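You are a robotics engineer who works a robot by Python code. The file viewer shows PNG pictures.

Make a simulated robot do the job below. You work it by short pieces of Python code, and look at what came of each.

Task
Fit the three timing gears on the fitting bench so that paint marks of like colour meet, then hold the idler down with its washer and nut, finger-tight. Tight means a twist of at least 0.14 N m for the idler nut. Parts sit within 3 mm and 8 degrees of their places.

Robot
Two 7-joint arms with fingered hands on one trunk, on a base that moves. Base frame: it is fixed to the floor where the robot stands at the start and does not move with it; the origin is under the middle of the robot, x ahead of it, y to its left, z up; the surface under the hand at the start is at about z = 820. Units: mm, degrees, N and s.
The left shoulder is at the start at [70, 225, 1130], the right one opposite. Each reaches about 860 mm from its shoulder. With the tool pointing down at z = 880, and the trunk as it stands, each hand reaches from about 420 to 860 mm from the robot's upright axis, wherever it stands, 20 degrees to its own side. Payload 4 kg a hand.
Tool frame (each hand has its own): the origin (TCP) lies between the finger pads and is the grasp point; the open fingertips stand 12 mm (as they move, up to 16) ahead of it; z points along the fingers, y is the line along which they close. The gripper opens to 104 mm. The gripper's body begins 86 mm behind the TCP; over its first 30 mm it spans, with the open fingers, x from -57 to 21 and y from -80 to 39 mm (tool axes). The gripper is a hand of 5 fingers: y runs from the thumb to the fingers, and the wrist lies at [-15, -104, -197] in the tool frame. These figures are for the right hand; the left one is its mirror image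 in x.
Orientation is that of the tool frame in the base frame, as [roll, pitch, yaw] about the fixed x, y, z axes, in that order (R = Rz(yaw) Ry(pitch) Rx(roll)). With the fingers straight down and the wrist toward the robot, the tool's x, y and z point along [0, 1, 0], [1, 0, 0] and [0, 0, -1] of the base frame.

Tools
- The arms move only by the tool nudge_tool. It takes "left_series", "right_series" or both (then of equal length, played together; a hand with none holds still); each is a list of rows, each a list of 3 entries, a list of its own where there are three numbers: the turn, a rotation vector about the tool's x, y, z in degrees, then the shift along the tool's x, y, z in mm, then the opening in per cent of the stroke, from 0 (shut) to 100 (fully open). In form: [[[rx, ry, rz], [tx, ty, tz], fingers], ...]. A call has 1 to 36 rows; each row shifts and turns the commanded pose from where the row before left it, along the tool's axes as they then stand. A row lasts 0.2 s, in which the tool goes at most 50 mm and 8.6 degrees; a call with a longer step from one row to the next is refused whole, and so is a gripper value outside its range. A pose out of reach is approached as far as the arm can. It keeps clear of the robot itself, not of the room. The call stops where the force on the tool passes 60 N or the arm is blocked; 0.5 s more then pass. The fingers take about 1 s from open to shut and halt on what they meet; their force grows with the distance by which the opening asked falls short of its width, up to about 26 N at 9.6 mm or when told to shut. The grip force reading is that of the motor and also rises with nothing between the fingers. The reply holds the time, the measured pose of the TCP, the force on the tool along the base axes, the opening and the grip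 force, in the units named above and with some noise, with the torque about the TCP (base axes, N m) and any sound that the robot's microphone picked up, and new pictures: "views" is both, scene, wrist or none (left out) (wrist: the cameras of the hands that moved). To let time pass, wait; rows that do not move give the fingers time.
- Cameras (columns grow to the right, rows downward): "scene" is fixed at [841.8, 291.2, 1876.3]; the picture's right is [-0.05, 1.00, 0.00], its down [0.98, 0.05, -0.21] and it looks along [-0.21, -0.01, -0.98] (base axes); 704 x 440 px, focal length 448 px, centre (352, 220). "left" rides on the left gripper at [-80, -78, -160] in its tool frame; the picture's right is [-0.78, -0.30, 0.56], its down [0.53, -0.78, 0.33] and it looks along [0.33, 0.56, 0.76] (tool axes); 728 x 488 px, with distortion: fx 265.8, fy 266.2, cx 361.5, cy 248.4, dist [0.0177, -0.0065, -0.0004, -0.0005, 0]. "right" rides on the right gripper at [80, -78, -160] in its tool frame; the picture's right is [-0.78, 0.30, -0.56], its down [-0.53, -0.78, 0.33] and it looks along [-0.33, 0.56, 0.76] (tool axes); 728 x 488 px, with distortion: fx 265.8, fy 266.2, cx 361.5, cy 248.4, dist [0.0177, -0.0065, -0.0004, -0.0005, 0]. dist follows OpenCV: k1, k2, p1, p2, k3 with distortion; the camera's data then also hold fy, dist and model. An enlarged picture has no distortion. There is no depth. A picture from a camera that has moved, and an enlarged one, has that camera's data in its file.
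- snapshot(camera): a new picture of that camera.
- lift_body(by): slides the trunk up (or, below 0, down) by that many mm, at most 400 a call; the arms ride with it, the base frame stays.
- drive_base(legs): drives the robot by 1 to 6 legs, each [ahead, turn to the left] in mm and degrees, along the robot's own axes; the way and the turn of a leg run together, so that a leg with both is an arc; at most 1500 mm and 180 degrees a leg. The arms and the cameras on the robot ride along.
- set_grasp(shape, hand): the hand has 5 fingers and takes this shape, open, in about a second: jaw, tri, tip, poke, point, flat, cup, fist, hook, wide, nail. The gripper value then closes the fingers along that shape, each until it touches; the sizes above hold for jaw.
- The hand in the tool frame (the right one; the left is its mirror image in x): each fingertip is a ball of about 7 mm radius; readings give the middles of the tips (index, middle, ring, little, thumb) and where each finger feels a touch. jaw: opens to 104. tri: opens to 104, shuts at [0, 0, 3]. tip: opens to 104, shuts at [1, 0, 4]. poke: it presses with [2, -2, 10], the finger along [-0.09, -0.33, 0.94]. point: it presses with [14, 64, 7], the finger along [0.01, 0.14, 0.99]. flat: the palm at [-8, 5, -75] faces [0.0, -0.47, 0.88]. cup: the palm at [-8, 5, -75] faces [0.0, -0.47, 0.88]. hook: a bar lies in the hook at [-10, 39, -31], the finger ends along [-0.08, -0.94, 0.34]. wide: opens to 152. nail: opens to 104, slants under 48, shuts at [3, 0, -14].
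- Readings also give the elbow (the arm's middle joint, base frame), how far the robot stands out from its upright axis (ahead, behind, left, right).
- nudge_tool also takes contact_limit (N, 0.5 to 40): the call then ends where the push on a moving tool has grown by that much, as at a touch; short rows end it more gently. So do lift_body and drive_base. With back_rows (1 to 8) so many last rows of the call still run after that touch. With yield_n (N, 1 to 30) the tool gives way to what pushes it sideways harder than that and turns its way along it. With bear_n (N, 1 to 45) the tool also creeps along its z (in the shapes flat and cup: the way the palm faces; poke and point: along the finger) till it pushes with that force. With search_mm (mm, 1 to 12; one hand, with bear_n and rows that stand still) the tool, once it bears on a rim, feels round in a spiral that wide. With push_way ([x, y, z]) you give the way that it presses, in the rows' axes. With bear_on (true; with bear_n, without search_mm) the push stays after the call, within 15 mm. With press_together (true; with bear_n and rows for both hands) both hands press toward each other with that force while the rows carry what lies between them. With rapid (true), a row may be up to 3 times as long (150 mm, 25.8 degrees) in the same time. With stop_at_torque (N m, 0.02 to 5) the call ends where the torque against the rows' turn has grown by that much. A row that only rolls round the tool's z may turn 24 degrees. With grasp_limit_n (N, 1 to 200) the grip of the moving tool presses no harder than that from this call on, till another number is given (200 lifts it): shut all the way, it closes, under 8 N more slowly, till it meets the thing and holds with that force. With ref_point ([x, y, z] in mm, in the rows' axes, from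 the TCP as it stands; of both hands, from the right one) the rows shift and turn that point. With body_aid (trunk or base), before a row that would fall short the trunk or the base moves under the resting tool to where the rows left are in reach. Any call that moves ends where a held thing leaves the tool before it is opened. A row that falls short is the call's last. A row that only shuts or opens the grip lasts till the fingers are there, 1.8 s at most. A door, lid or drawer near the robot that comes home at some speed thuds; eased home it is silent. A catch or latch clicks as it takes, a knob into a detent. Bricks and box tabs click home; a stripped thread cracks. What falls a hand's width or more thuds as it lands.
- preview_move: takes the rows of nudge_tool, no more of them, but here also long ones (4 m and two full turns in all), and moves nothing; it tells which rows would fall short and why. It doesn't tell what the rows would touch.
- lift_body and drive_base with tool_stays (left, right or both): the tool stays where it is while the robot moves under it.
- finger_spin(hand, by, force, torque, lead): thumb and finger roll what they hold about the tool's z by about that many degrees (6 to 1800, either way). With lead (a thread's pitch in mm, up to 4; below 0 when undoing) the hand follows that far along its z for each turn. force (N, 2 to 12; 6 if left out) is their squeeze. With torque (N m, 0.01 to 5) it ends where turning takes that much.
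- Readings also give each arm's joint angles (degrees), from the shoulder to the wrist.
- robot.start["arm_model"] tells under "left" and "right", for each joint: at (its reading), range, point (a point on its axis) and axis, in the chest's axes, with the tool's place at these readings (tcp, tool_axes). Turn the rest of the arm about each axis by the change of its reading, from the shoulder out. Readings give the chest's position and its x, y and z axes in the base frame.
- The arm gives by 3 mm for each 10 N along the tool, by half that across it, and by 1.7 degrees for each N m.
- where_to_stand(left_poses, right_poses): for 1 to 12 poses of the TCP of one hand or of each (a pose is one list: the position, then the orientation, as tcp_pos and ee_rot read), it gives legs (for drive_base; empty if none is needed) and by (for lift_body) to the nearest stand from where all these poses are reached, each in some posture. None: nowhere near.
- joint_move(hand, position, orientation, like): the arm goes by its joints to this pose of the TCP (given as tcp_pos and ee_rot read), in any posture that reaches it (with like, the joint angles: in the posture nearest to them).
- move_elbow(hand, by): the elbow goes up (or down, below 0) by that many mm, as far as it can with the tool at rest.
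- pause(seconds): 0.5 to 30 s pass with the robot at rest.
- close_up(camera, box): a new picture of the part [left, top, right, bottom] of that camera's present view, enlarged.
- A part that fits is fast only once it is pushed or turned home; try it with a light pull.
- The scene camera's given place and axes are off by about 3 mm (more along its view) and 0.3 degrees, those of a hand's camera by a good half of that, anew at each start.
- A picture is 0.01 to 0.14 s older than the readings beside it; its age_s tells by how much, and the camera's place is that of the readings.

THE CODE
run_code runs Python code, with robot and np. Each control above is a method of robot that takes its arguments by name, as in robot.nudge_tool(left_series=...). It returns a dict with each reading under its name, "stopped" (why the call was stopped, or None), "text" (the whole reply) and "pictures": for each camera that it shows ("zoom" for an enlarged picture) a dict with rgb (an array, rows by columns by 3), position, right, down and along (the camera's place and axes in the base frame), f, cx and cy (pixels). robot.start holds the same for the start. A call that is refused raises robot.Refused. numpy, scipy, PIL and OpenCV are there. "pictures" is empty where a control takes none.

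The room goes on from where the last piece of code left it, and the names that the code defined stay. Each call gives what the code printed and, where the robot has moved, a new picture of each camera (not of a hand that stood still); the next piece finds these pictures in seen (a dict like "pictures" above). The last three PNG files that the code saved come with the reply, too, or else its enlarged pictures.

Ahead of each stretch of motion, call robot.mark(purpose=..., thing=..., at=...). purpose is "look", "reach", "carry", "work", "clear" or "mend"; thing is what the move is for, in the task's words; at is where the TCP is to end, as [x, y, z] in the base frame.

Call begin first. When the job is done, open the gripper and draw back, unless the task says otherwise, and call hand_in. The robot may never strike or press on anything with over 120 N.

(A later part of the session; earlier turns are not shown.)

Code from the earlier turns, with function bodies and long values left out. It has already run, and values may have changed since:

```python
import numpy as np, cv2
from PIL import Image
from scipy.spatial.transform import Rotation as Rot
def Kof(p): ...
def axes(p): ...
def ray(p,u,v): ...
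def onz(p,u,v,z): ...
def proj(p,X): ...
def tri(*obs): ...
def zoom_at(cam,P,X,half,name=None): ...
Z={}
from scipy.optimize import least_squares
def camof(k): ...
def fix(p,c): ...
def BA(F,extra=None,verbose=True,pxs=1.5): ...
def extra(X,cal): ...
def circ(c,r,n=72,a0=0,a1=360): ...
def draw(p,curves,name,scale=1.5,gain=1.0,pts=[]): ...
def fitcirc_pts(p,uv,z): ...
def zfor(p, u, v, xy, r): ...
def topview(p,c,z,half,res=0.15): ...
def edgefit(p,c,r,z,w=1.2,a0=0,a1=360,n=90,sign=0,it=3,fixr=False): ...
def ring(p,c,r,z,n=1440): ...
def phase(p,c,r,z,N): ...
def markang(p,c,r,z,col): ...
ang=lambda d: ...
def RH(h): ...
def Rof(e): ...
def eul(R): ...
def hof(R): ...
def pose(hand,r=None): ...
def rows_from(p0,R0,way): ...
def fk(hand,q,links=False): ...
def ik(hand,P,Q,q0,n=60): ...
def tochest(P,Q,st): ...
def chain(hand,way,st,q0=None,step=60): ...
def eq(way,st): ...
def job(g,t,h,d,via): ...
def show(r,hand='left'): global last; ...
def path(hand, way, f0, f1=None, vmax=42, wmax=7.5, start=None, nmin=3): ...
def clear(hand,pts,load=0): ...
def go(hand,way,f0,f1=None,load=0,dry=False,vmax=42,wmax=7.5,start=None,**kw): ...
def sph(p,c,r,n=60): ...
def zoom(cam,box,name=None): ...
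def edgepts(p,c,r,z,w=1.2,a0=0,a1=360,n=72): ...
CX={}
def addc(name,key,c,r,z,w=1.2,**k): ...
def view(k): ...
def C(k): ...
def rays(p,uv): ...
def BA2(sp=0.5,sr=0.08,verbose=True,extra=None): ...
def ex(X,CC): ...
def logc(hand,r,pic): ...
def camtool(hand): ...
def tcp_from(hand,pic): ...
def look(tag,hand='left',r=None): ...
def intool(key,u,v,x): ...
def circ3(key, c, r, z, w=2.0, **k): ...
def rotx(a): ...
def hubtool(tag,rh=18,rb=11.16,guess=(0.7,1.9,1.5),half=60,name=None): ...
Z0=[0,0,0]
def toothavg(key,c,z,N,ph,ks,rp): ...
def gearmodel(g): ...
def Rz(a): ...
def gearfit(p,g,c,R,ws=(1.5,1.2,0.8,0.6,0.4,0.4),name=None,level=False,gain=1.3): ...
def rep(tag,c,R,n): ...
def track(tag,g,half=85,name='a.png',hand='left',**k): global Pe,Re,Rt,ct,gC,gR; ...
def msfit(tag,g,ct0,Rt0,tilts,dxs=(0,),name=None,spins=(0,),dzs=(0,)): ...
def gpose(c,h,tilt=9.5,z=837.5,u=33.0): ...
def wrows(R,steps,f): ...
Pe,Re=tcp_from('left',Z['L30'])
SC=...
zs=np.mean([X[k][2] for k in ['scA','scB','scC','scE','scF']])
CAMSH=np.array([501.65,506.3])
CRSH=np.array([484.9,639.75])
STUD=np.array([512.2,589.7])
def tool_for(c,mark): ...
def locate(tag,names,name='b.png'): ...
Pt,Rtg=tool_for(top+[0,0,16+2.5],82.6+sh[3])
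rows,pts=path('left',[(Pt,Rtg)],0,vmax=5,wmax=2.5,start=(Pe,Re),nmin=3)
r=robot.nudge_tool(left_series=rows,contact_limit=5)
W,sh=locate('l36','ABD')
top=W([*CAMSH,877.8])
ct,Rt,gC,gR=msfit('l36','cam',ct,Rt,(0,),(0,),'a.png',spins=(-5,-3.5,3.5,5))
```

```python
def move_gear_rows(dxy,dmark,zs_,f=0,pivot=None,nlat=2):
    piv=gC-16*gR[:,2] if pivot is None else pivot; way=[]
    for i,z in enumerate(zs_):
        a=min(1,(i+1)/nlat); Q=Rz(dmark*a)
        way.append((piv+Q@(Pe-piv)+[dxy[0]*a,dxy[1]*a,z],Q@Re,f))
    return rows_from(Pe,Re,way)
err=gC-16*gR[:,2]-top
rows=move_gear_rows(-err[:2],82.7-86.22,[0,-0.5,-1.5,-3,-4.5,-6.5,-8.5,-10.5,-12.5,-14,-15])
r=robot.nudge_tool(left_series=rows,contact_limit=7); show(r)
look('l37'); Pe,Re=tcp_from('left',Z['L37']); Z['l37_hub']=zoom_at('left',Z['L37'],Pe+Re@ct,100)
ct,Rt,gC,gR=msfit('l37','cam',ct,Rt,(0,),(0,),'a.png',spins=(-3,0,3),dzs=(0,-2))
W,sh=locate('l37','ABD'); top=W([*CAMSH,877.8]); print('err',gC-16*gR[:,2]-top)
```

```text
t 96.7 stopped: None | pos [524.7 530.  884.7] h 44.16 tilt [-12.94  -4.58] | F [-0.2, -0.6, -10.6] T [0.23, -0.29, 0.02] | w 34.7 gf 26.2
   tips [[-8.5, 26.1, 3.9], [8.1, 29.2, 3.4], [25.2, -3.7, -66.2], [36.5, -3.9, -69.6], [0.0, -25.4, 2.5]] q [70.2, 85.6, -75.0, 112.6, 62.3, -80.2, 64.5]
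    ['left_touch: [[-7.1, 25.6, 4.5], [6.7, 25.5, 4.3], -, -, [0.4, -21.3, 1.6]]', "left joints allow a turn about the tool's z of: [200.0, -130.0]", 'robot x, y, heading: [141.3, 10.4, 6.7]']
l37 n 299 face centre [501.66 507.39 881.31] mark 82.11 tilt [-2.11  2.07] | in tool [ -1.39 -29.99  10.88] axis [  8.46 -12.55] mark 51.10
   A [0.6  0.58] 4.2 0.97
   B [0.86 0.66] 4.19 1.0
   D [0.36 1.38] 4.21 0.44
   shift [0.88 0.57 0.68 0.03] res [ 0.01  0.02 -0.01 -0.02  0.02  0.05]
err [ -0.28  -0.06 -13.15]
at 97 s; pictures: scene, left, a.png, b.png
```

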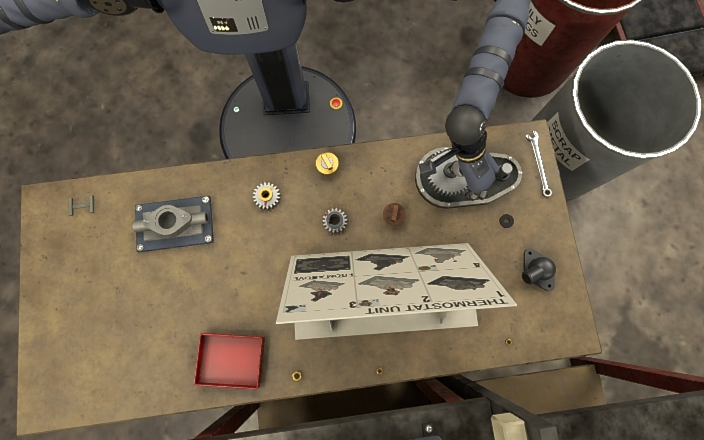

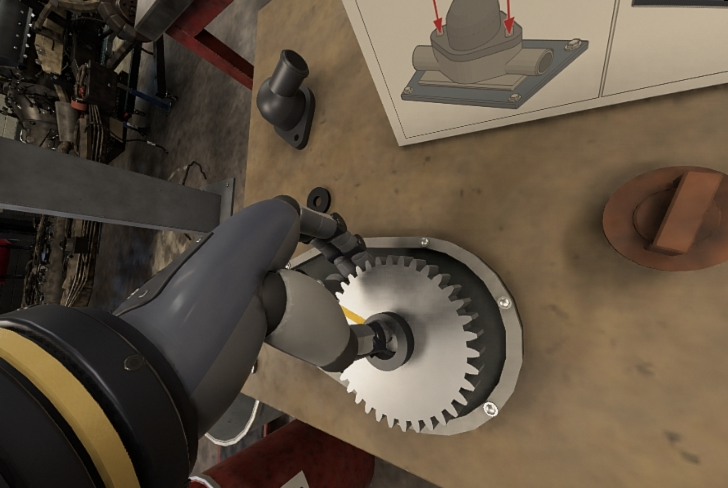

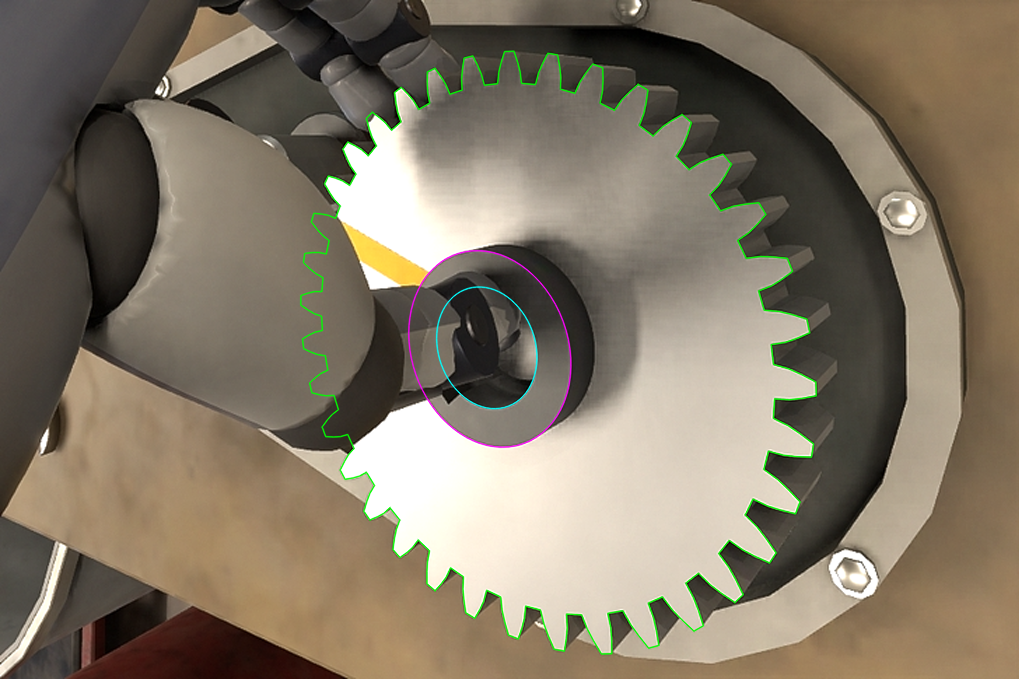

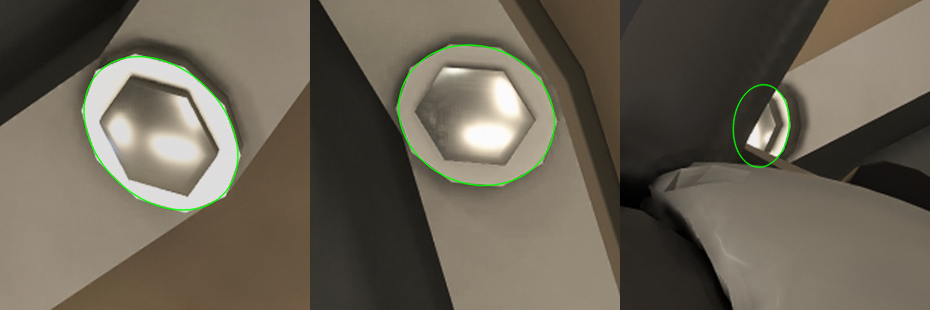

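```python
piv=gC-9*gR[:,2]; ax=np.cross(gR[:,2],[0,0,1.]); way=[]
for a,f in ((.35,0),(.7,0)):
    Q=Rot.from_rotvec(ax*a).as_matrix(); way.append((piv+Q@(Pe-piv)+[0,0,-0.3*a],Q@Re,f))
rows=rows_from(Pe,Re,way)+[[Z0,Z0,38],[Z0,Z0,46]]
robot.mark(purpose='clear',thing='large timing gear (yellow mark)',at=[524,530,885])
r=robot.nudge_tool(left_series=rows); show(r)
look('l38'); Pe,Re=tcp_from('left',Z['L38']); Z['l38_hub']=zoom_at('left',Z['L38'],[*CAMSH,859],100)
W,sh=locate('l38','AB',None)
res=[gearfit(C('l38_hub'),'cam',W([*CAMSH,z]),Rz(82.5),ws=(2.5,2,2,1.5,1.2,0.8,0.6,0.4)) for z in (859,866,873,880)]
gC,gR,n=max(res,key=lambda t:t[2]); gC,gR,n=gearfit(C('l38_hub'),'cam',gC,gR,name='a.png'); rep('l38',gC,gR,n); print(gC-W([*CAMSH,859]))
```

```text
t 99.0 stopped: None | pos [526.3 530.4 884.6] h 44.22 tilt [-14.35  -3.13] | F [-0.5, 0.1, -0.2] T [0.01, -0.01, -0.04] | w 47.9 gf 0.0
   tips [[-9.2, 30.4, 3.5], [9.3, 31.1, 4.1], [24.7, -6.9, -55.5], [36.2, -9.4, -62.6], [-0.3, -31.7, 3.1]] q [70.3, 84.1, -74.9, 111.9, 61.4, -82.5, 64.1]
    ["left joints allow a turn about the tool's z of: [200.0, -130.0]", 'robot x, y, heading: [141.2, 10.4, 6.7]']
   A [-1.37  0.03] 4.2 0.94
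   B [-1.16  0.03] 4.19 1.0
   shift [-1.1  -0.02  0.55 -0.  ] res [ 0.01 -0.   -0.01  0.   -0.    0.04]
l38 n 306 face centre [500.37 506.84 860.44] mark 83.33 tilt [ 0.11 -0.13] | in tool [ -4.02 -25.58  31.01] axis [  7.5  -12.63] mark 49.42
[-0.18  0.56  0.89]
at 99 s; pictures: scene, left, a.png
```

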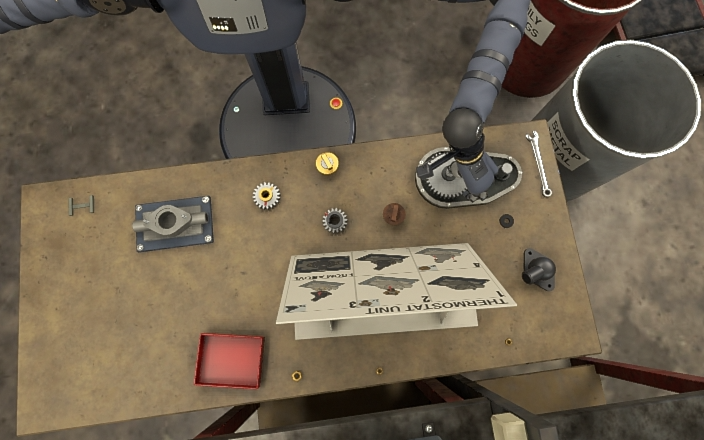

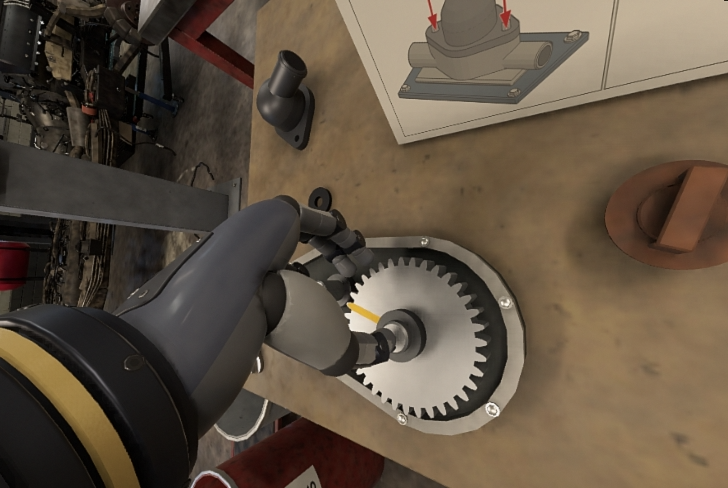

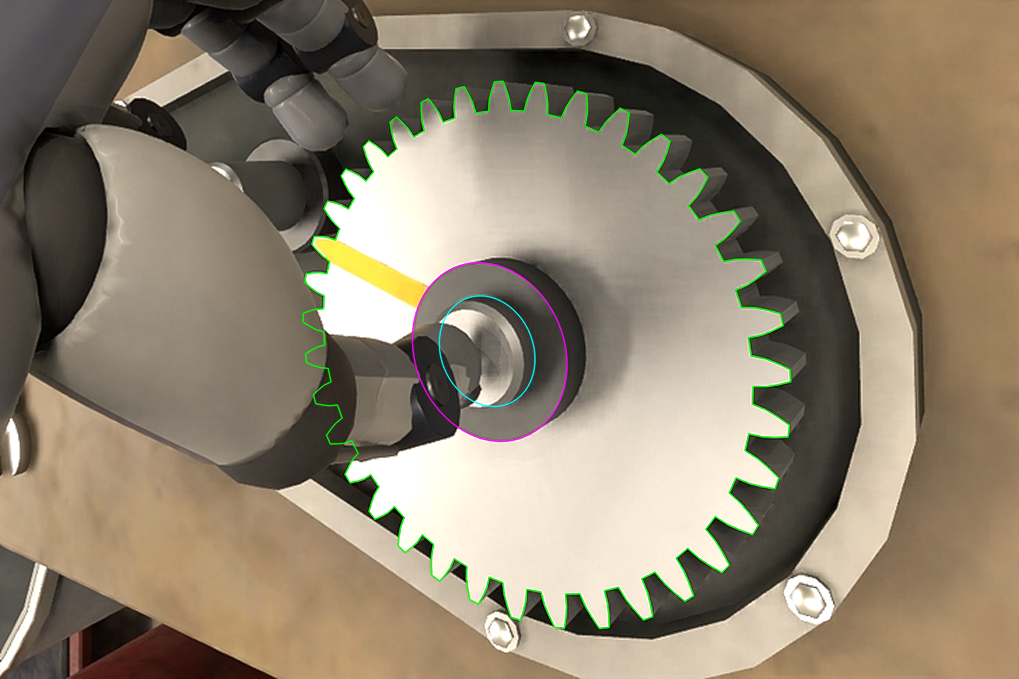

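```python
gW=np.r_[CX['cr_h'][:2],836.3]; HG=-54
robot.mark(purpose='reach',thing='small timing gear (red mark)',at=[624,241,834])
r=go('left',[(Pe+[0,-2,28],Re),([560,400,935],RH(0)),([616,262,900],RH(-46)),([*gW[:2],868],RH(HG))],46,72,start=(Pe,Re),vmax=38)
def findgear(tag,g,c,mark,half=70,name='a.png'):
    global ct,Rt,gC,gR,Pe,Re
    look(tag); K=tag[0].upper()+tag[1:]; Pe,Re=tcp_from('left',Z[K]); Z[tag+'_hub']=zoom_at('left',Z[K],c,half)
    gC,gR,n=gearfit(C(tag+'_hub'),g,c,Rz(mark),name=name,ws=(2.5,2,2,1.5,1.5,1.2,0.8,0.6,0.4,0.4)); ct,Rt=rep(tag,gC,gR,n)
if r: findgear('l39','crank',gW,-124)
```

```text
17 rows; card clearance [24. 16.  2.] every row is in reach
t 102.9 stopped: None | pos [626.3 242.2 868.8] h -53.90 tilt [ 0.06 -0.08] | F [-0.8, 0.1, 0.4] T [-0.04, -0.01, -0.04] | w 75.6 gf 0.0
   tips [[-8.7, 43.6, 3.8], [8.2, 43.8, 4.4], [24.7, -6.9, -55.5], [36.2, -9.4, -62.6], [0.3, -45.1, 2.9]] q [74.0, 57.8, -81.6, 107.6, 89.0, -51.5, -14.6]
    ["left joints allow a turn about the tool's z of: [170.0, -160.0]", 'robot x, y, heading: [141.2, 10.4, 6.7]']
l39 n 222 face centre [624.34 238.89 836.63] mark -123.79 tilt [0.17 0.01] | in tool [-2.42 -1.05 31.74] axis [-0. -0.] mark 159.93
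at 103 s; pictures: scene, left, a.png
```

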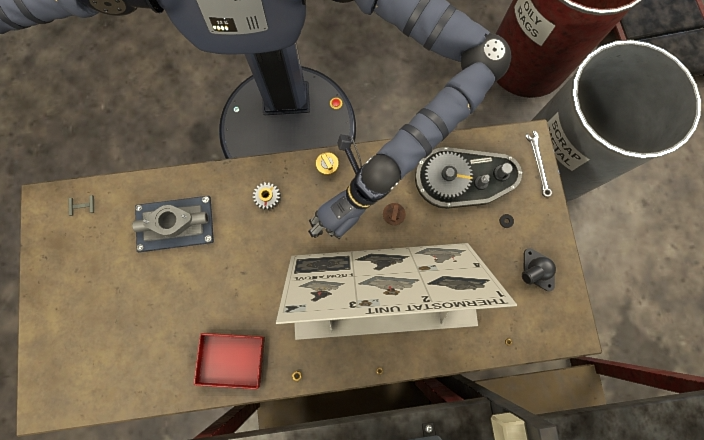

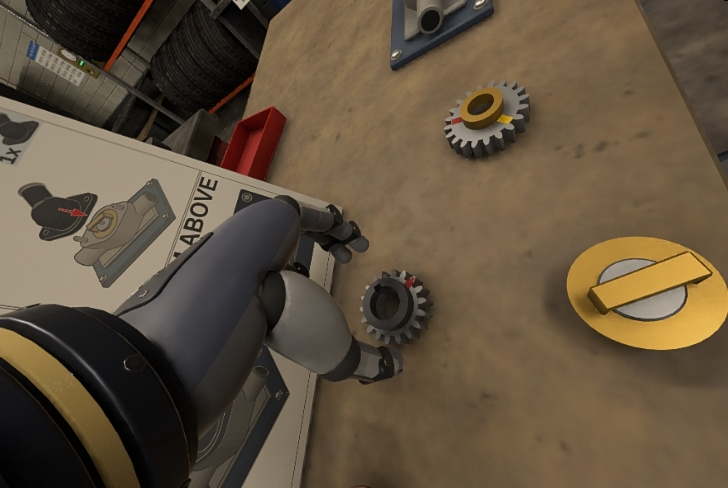

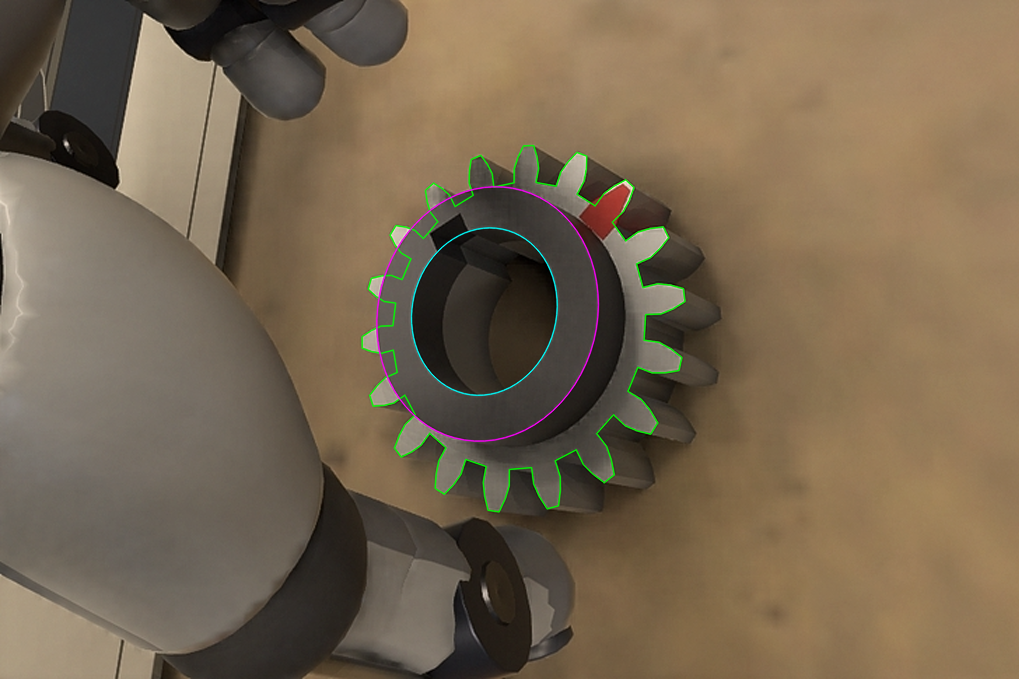

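```python
def descend_rows(d,f0,f1,prof=(.1,.22,.26,.22,.13,.07),lat=(.4,.4,.2,0,0,0)):
    return [[Z0,[d[0]*b,d[1]*b,d[2]*a],f0+(f1-f0)*(i+1)/len(prof)] for i,(a,b) in enumerate(zip(prof,lat))]
d=ct-np.array([0.7,1.7,-2.5])
r=robot.nudge_tool(left_series=descend_rows(d,72,66)); show(r)
findgear('l40','crank',gC,-123.8,half=80)
```

```text
t 104.5 stopped: None | pos [622.5 242.1 832.4] h -53.80 tilt [-0.  0.] | F [0.1, -0.2, -0.5] T [-0.01, -0.01, 0.02] | w 68.3 gf 0.1
   tips [[-9.5, 41.0, 4.1], [8.6, 41.2, 4.5], [24.7, -6.9, -55.5], [36.3, -7.4, -62.4], [0.1, -41.0, 3.3]] q [70.0, 57.6, -82.8, 106.8, 86.3, -47.7, -15.5]
    ["left joints allow a turn about the tool's z of: [170.0, -160.0]", 'robot x, y, heading: [141.2, 10.4, 6.7]']
l40 n 170 face centre [625.1  240.38 837.11] mark -123.88 tilt [ 0.03 -0.04] | in tool [-0.05  2.08 -3.43] axis [-0.07  0.  ] mark 160.06
at 104 s; pictures: scene, left, a.png
```

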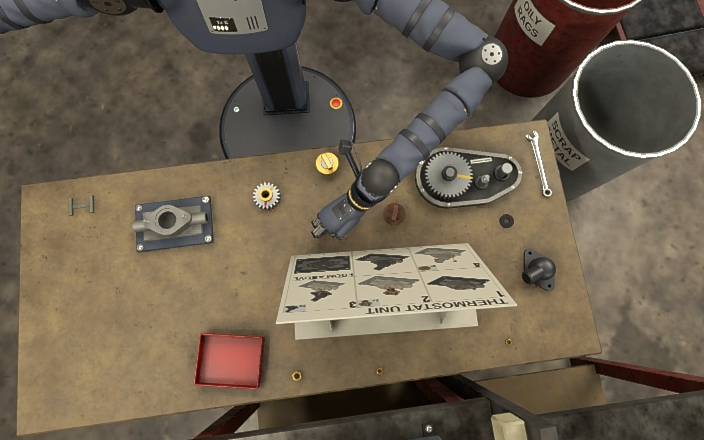

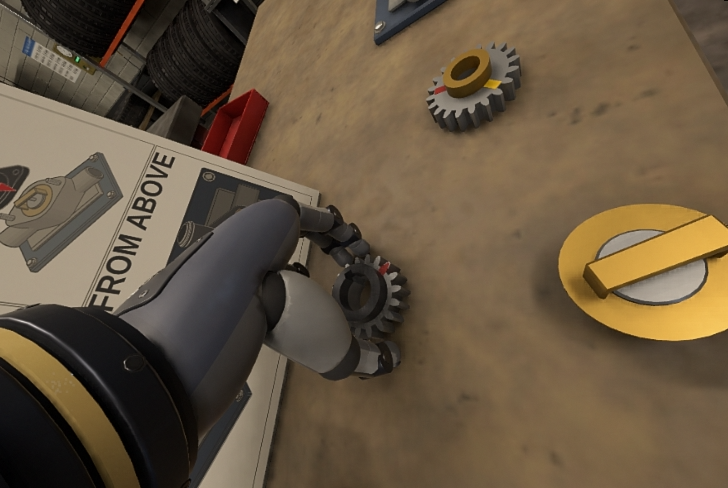

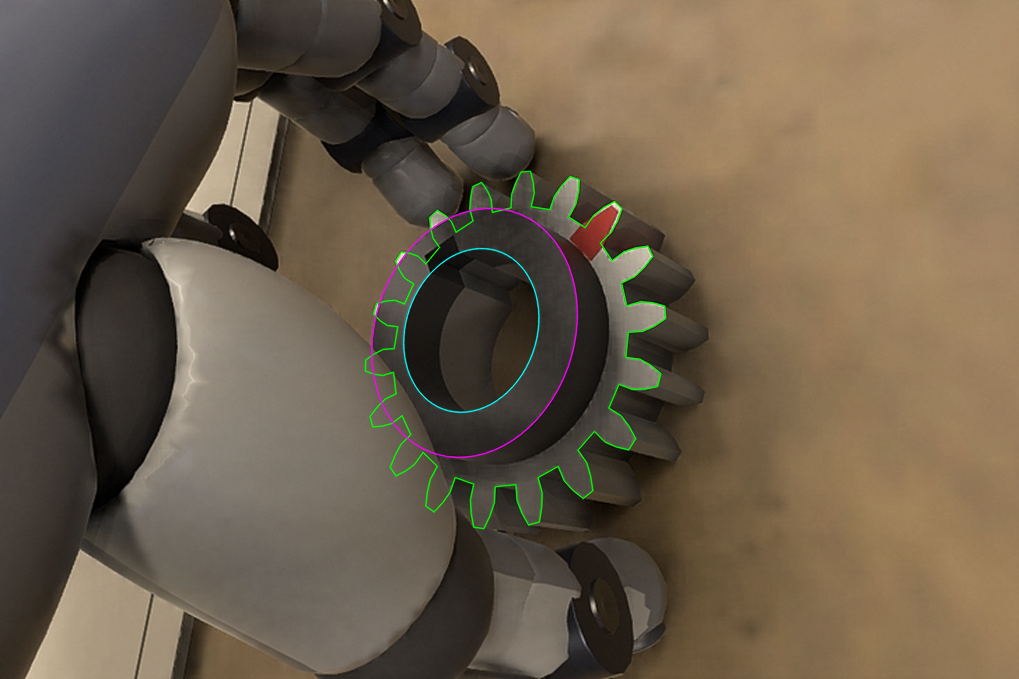

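```python
r=robot.nudge_tool(left_series=[[Z0,[-0.5,0.2,-0.2],60],[Z0,Z0,0],[Z0,Z0,0],[Z0,Z0,0]],grasp_limit_n=18); show(r)
robot.mark(purpose='carry',thing='small timing gear (red mark)',at=[485,640,858])
r=robot.nudge_tool(left_series=[[Z0,[0,0,-z],0] for z in (3,6,8,5)]); show(r)
look('l41'); Pe,Re=tcp_from('left',Z['L41']); Z['l41_hub']=zoom_at('left',Z['L41'],Pe+Re@ct,80)
ct,Rt,gC,gR=msfit('l41','crank',ct,Rt,(0,),(-1,1),'a.png',spins=(-6,-3,0,3,6))
```

```text
t 106.4 stopped: None | pos [622.6 241.8 833.1] h -53.80 tilt [-0.  0.] | F [0.1, -0.4, 0.5] T [0.01, -0.01, -0.01] | w 47.9 gf 17.9
   tips [[-8.9, 29.3, 4.4], [9.2, 33.0, 4.3], [24.7, -7.2, -62.8], [36.0, -8.4, -68.0], [-0.5, -32.6, 2.9]] q [70.0, 57.6, -82.8, 107.0, 86.2, -47.8, -15.3]
    ['left_touch: [[-9.2, 27.0, 3.7], [8.3, 27.8, 4.0], -, -, [-0.7, -29.4, 3.5]]', "left joints allow a turn about the tool's z of: [170.0, -160.0]", 'robot x, y, heading: [141.3, 10.4, 6.7]']
t 107.5 stopped: None | pos [621.5 241.3 855.5] h -53.80 tilt [-0.  0.] | F [-0.5, -0.5, -2.2] T [-0.01, -0.01, 0.01] | w 47.6 gf 18.1
   tips [[-8.9, 29.3, 4.4], [9.2, 33.0, 4.3], [25.2, -4.6, -65.9], [36.4, -5.6, -70.7], [-0.5, -32.6, 2.9]] q [71.9, 58.2, -81.3, 108.1, 87.6, -50.4, -14.5]
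    ['left_touch: [[-9.7, 27.1, 3.0], [8.1, 27.9, 3.2], -, -, [-0.8, -30.5, 2.7]]', "left joints allow a turn about the tool's z of: [170.0, -160.0]", 'robot x, y, heading: [141.2, 10.4, 6.7]']
l41 n 154 face centre [624.1  242.29 859.63] mark -121.61 tilt [0.58 0.52] | in tool [ 0.81  0.35 -2.49] axis [ 0.78 -0.06] mark 157.82
at 108 s; pictures: scene, left, a.png
```

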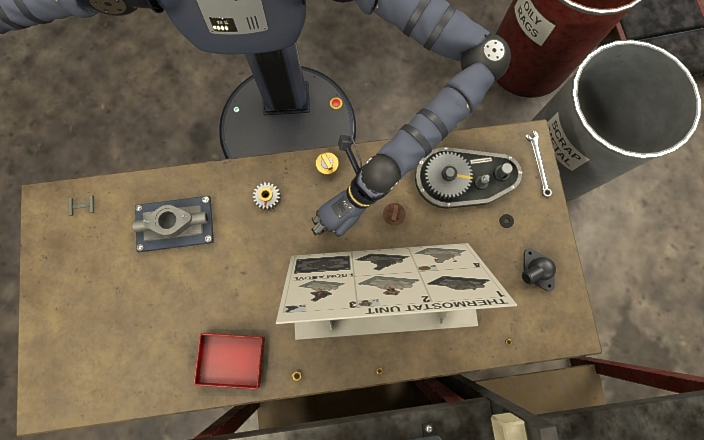

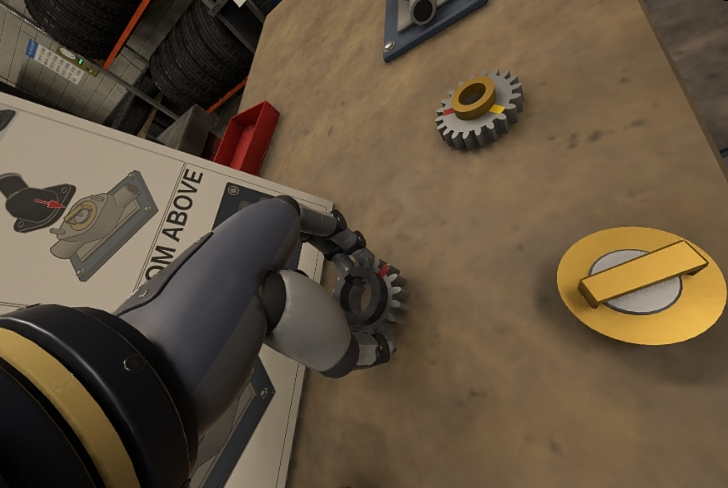

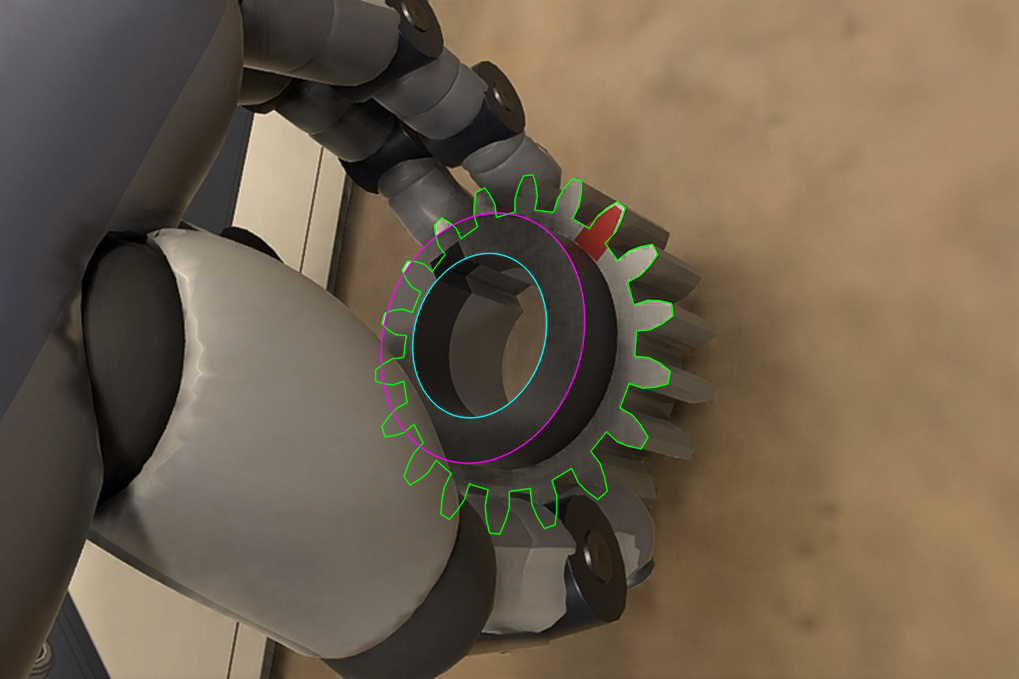

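```python
way=[tool_for([605,275,905],-116),tool_for([545,450,928],-88),tool_for([489,622,924],-63),tool_for([*CRSH,899],-61.4)]
r=go('left',way,0,start=(Pe,Re),vmax=36,wmax=6,load=35)
if r:
    look('l42'); Pe,Re=tcp_from('left',Z['L42']); Z['l42_hub']=zoom_at('left',Z['L42'],Pe+Re@ct,80)
    ct,Rt,gC,gR=msfit('l42','crank',ct,Rt,(0,),(0,),'a.png',spins=(-3,0,3))
```

```text
15 rows; card clearance [26.  0.  2.] every row is in reach
t 111.0 stopped: None | pos [485.5 639.6 894.1] h 6.10 tilt [-0.12  1.09] | F [0.5, 0.4, -3.5] T [-0.01, 0.01, -0.01] | w 47.1 gf 17.8
   tips [[-9.2, 29.8, 3.3], [9.1, 32.0, 4.1], [25.2, -4.6, -65.9], [36.4, -5.6, -70.7], [-0.5, -32.6, 2.9]] q [70.6, 104.3, -82.7, 99.1, 97.0, -40.9, -8.5]
    ['left_touch: [[-8.2, 27.2, 4.1], [7.1, 27.6, 4.3], -, -, [-1.0, -30.7, 2.9]]', "left joints allow a turn about the tool's z of: [160.0, -170.0]", 'robot x, y, heading: [141.2, 10.4, 6.7]']
l42 n 154 face centre [484.12 639.98 897.82] mark -61.64 tilt [0.01 0.04] | in tool [ 0.78  0.24 -2.43] axis [ 1.17 -0.03] mark 157.78
at 111 s; pictures: scene, left, a.png
```

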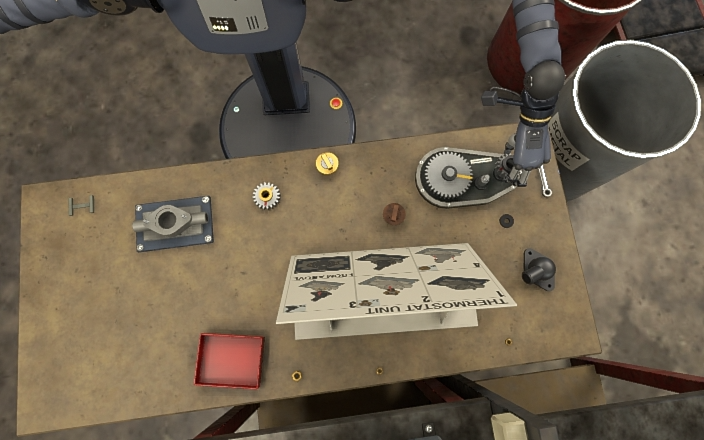

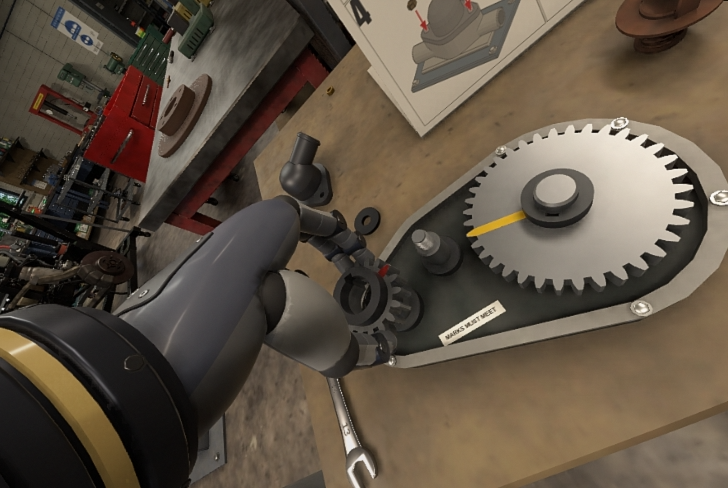

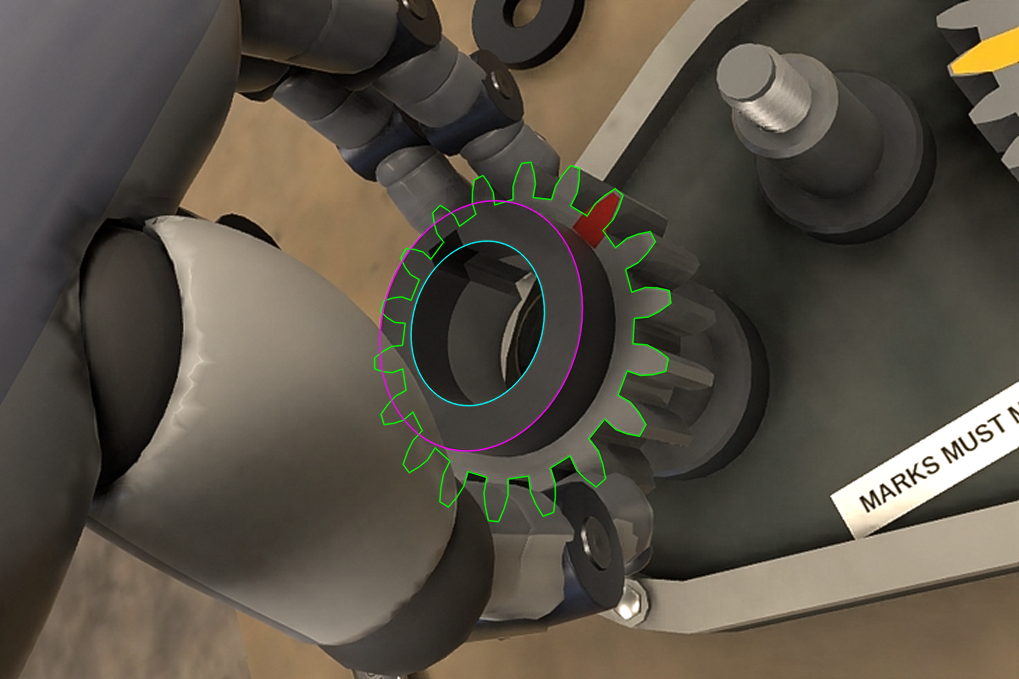

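```python
W,sh=locate('l42','GBCF')
top=W([*CRSH,877.8]); print('err',gC-16*gR[:,2]-top)
Z['l42_stud']=zoom_at('left',Z['L42'],[*STUD,870],40)
st=W([*STUD,887]); print('stud top pred',st,'meas',edgefit(C('l42_stud'),st,4.96,st[2],w=1.0),circ3('l42_stud',st,4.97,st[2],w=.7))
st2=W([*STUD,870]); print('shoulder pred',st2,edgefit(C('l42_stud'),st2,10,st2[2],w=1.0))
draw(C('l42_stud'),[circ(st,4.96),circ(st2,10),circ(W([*STUD,843.8]),16.3)],'a.png',scale=1.2,gain=1.5)
draw(C('l42_hub'),[circ(top,11.48),circ(top-[0,0,1.5],13),circ(gC-16*gR[:,2],13.18),circ(W([*CRSH,843.8]),19.3)],'c.png',scale=1.4,gain=1.6)
```

```text
G [ 0.74 -0.5 ] 4.21 0.98
   B [ 1.53 -0.8 ] 4.21 0.92
   C [ 1.68 -0.38] 4.2 0.84
   F [0.81 0.77] 4.23 0.64
   shift [ 0.6  -0.09  1.51  0.01] res [-0.03  0.06 -0.02 -0.02  0.06  0.02 -0.01 -0.06  0.    0.11]
err [-1.37  0.31  2.5 ]
stud top pred [512.79 589.61 888.51] meas (array([512.71, 589.62]), 4.95, 0.82) (array([513.1 , 589.79, 887.85]), 0.83)
shoulder pred [512.79 589.61 871.51] (array([512.58, 589.58]), 9.96, 0.78)
at 111 s; pictures: b.png, a.png, c.png
```

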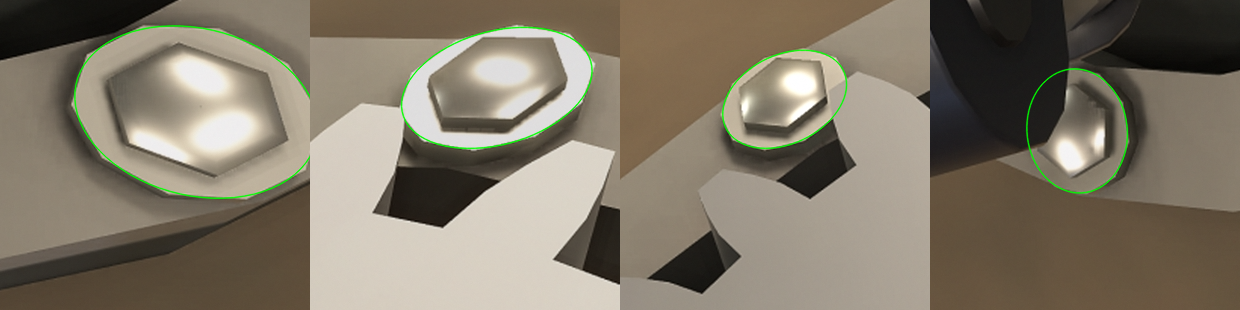

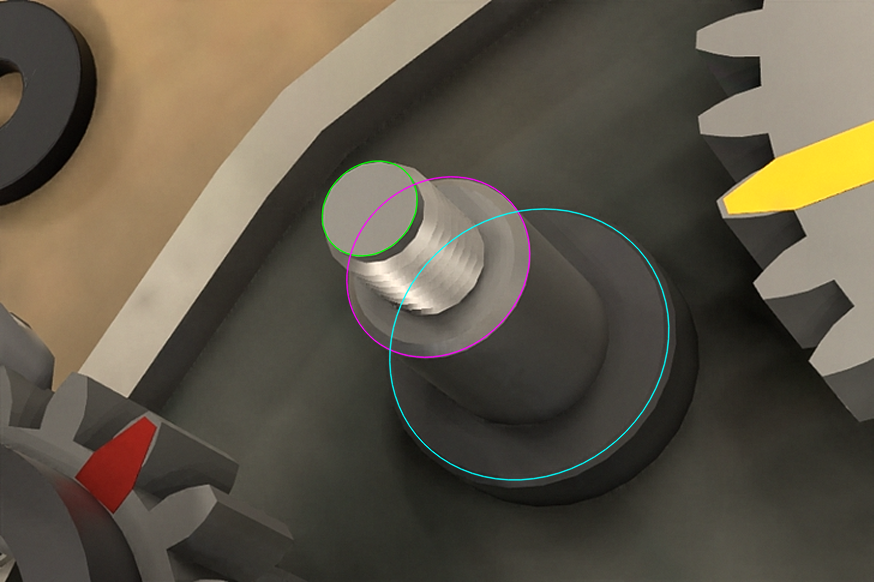

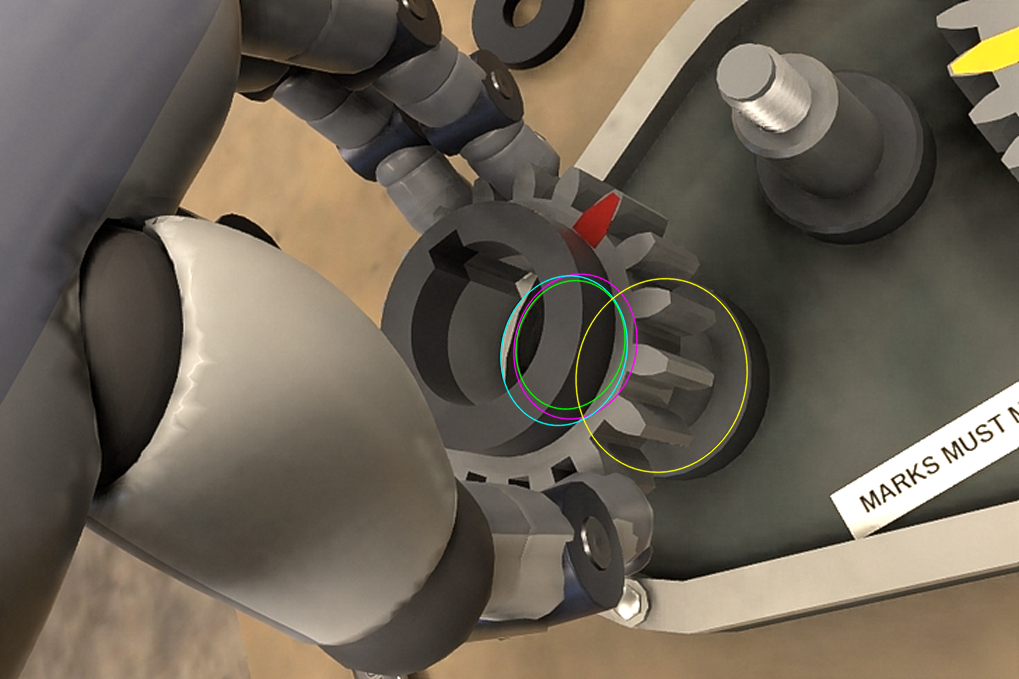

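```python
err=gC-16*gR[:,2]-top
zs_=[0,-0.5,-1.8,-3.5,-5.5,-8,-10.5,-12.5,-14.5,-17,-20.5,-24.5,-28.5,-31.5,-33.5,-35,-36,-37,-38,-39]
r=robot.nudge_tool(left_series=move_gear_rows(-err[:2],-61.4+61.64,zs_),contact_limit=6); show(r)
look('l43'); Pe,Re=tcp_from('left',Z['L43']); Z['l43_hub']=zoom_at('left',Z['L43'],Pe+Re@ct,90)
ct,Rt,gC,gR=msfit('l43','crank',ct,Rt,(0,),(0,),'a.png',spins=(-3,0,3),dzs=(0,-2))
W,sh=locate('l43','GBCF',None); print('err to seat',gC-W([*CRSH,859.8]))
```

```text
t 115.3 stopped: None | pos [485.5 637.8 857.6] h 6.50 tilt [-0.09  0.79] | F [0.9, 0.7, 1.0] T [-0.01, 0.01, -0.03] | w 47.0 gf 18.0
   tips [[-9.2, 29.8, 3.3], [9.2, 33.3, 4.1], [25.2, -4.6, -65.9], [36.4, -5.6, -70.7], [-0.5, -32.6, 2.9]] q [68.0, 102.5, -86.7, 97.7, 97.0, -34.4, -8.7]
    ['left_touch: [[-7.9, 26.4, 3.5], [7.1, 27.8, 4.3], -, -, [-0.2, -29.9, 3.2]]', "left joints allow a turn about the tool's z of: [160.0, -170.0]", 'robot x, y, heading: [141.2, 10.4, 6.7]']
l43 n 123 face centre [484.76 639.94 861.06] mark -61.25 tilt [ 0.07 -0.01] | in tool [ 1.02  0.29 -2.74] axis [0.82 0.15] mark 157.72
   G [ 0.49 -0.3 ] 4.2 0.97
   B [ 0.6  -0.73] 3.99 0.44
   C [ 1.25 -0.35] 4.18 0.73
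   F [0.7  1.57] 4.18 0.43
   shift [ 0.42 -0.1   0.9  -0.03] res [ 0.01 -0.01 -0.01  0.01 -0.03  0.07]
err to seat [-0.64  0.28  0.35]
at 115 s; pictures: scene, left, a.png
```

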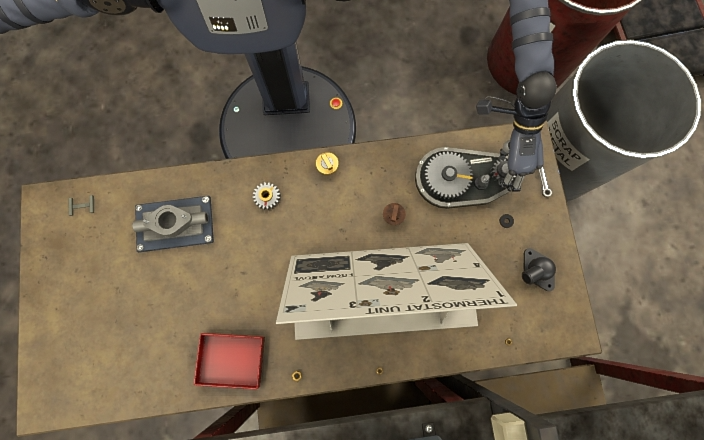

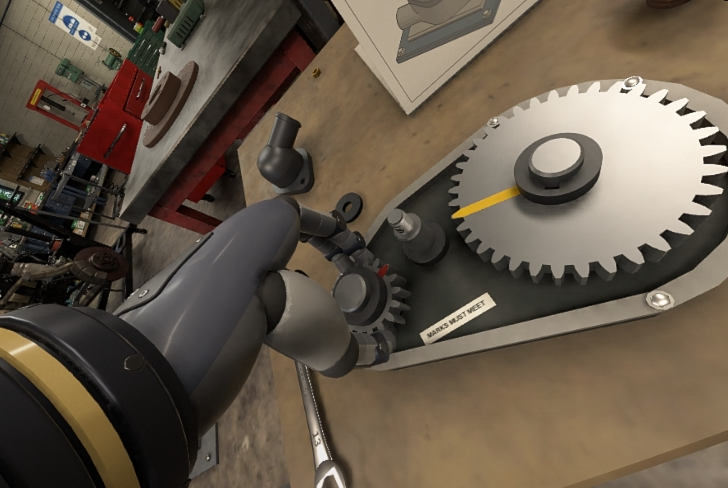

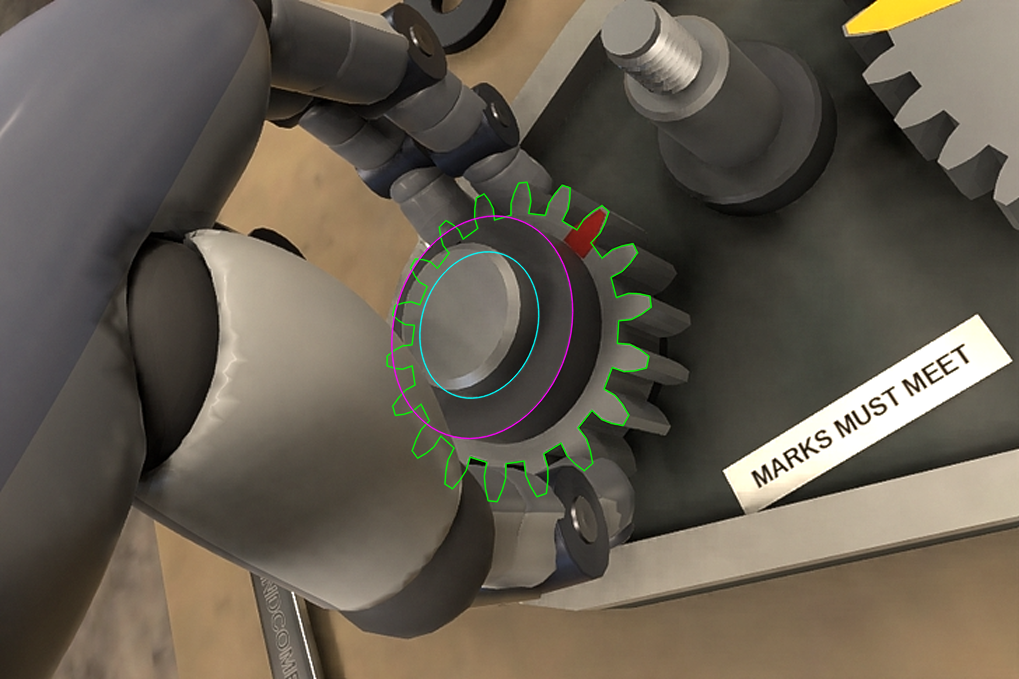

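```python
gW=np.r_[CX['id_h'][:2],836.3]; HG=-106.2
robot.mark(purpose='clear',thing='small timing gear (red mark)',at=[485,639,905])
r=robot.nudge_tool(left_series=[[Z0,Z0,60]]); show(r)
way=[(Pe+[0,0,42],Re),([500,590,925],RH(-5)),([545,330,935],RH(-55)),([570,100,905],RH(-100)),([*gW[:2],868],RH(HG))]
robot.mark(purpose='reach',thing='idler gear',at=[572,72,834])
rows,pts=path('left',way,60,76,start=(Pe,Re),vmax=40)
for i,rw in enumerate(rows): rw[2]=60 if i<3 else min(76,60+4*(i-2))
print(len(rows),clear('left',pts),[p[0].round(0).tolist() for p in pts[:5]]); pv=robot.preview_move(left_series=rows)['text'].split('\n')[0]; print(pv)
if 'every row' in pv:
    r=robot.nudge_tool(left_series=rows); show(r); findgear('l44','idler',gW,1.8)
```

```text
t 117.0 stopped: None | pos [485.5 638.  857.4] h 6.50 tilt [-0.19  0.78] | F [0.1, 0.0, 0.2] T [0.01, 0.0, -0.01] | w 64.0 gf 0.0
   tips [[-9.5, 38.4, 3.7], [9.2, 39.2, 3.6], [25.3, -6.8, -58.7], [37.0, -8.1, -64.9], [0.1, -39.9, 3.3]] q [68.0, 102.5, -86.7, 97.7, 97.0, -34.5, -8.7]
    ["left joints allow a turn about the tool's z of: [160.0, -170.0]", 'robot x, y, heading: [141.2, 10.4, 6.7]']
19 (np.float64(112.67511021568043), 7, 2) [[485.0, 639.0, 874.0], [485.0, 639.0, 898.0], [492.0, 617.0, 918.0], [503.0, 579.0, 926.0], [510.0, 544.0, 929.0]]
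every row is in reach
t 121.3 stopped: None | pos [572.6  72.8 867. ] h -106.30 tilt [-0.19  0.06] | F [-0.7, -0.7, -0.4] T [-0.01, -0.01, 0.01] | w 80.3 gf 0.1
   tips [[-8.5, 47.0, 4.1], [9.4, 45.7, 4.4], [24.7, -7.1, -54.9], [37.1, -8.1, -62.1], [-0.4, -46.8, 3.3]] q [73.9, 31.2, -81.3, 99.3, 104.8, -67.7, -51.6]
    ["left joints allow a turn about the tool's z of: [140.0, -190.0]", 'robot x, y, heading: [141.2, 10.4, 6.7]']
l44 n 266 face centre [571.78  71.2  836.14] mark 1.83 tilt [ 0.03 -0.13] | in tool [-1.36  1.11 29.4 ] axis [-0.19  0.1 ] mark -18.27
at 121 s; pictures: scene, left, a.png
```

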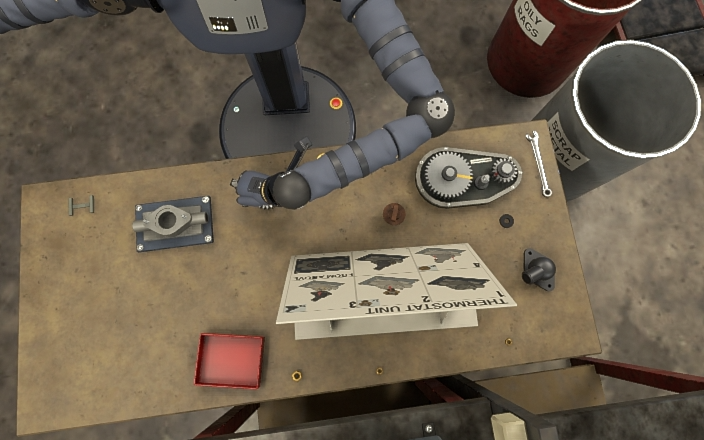

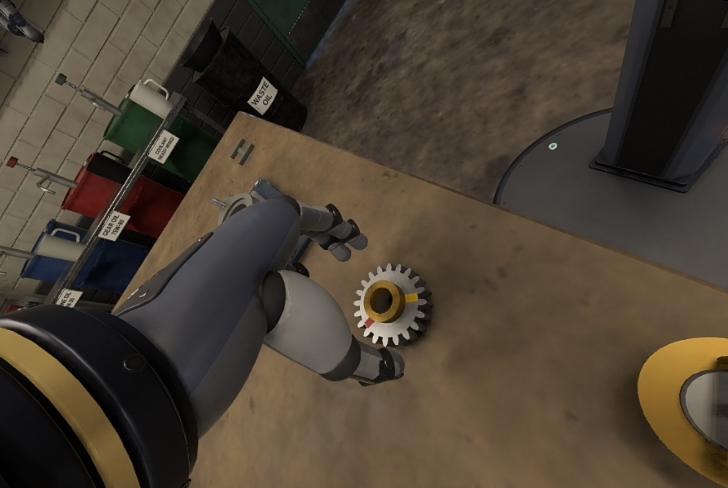

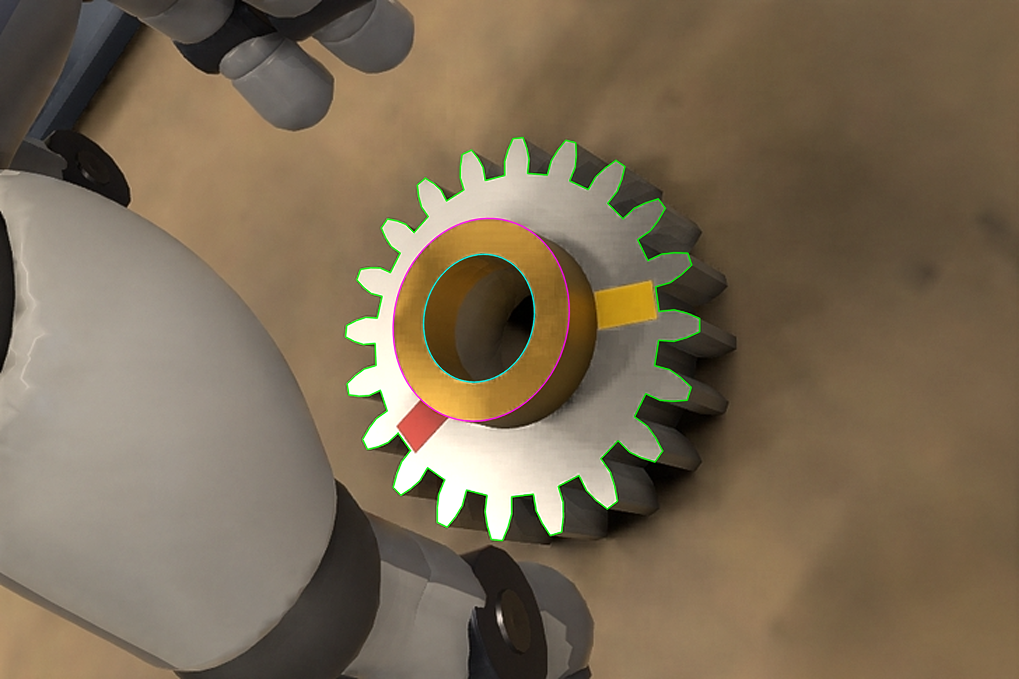

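```python
Z['s_fit1']=zoom('scene',[415,140,530,212],'b.png')
camP=gearfit(C('s_fit1'),'cam',[*CAMSH,859.8],Rz(83),level=True); crP=gearfit(C('s_fit1'),'crank',[*CRSH,859.8],Rz(-61.3),level=True)
for c,R,n in (camP,crP): print(c,ang(R[:,0]),n)
d=ct-np.array([0.6,1.2,-2.7])
r=robot.nudge_tool(left_series=descend_rows(d,76,72)); show(r)
findgear('l45','idler',gC,1.8,half=85)
```

```text
[501.88 506.54 861.2 ] 83.31692419092172 294
[485.98 638.49 864.99] -61.27717625012897 116
t 122.9 stopped: None | pos [571.7  72.3 833.5] h -106.30 tilt [-0.22 -0.04] | F [-0.2, 0.2, 0.4] T [-0.01, 0.01, -0.02] | w 76.1 gf 0.0
   tips [[-9.2, 44.0, 4.2], [9.2, 44.4, 3.5], [24.8, -7.2, -56.4], [35.6, -7.8, -61.7], [-1.0, -46.7, 2.9]] q [70.6, 31.0, -82.5, 98.2, 102.3, -65.6, -53.5]
    ["left joints allow a turn about the tool's z of: [140.0, -190.0]", 'robot x, y, heading: [141.2, 10.4, 6.7]']
l45 n 210 face centre [572.88  69.77 836.84] mark 1.84 tilt [ 0.09 -0.02] | in tool [-0.03  0.52 -2.65] axis [-0.11  0.05] mark -18.18
at 123 s; pictures: scene, left, b.png, a.png
```

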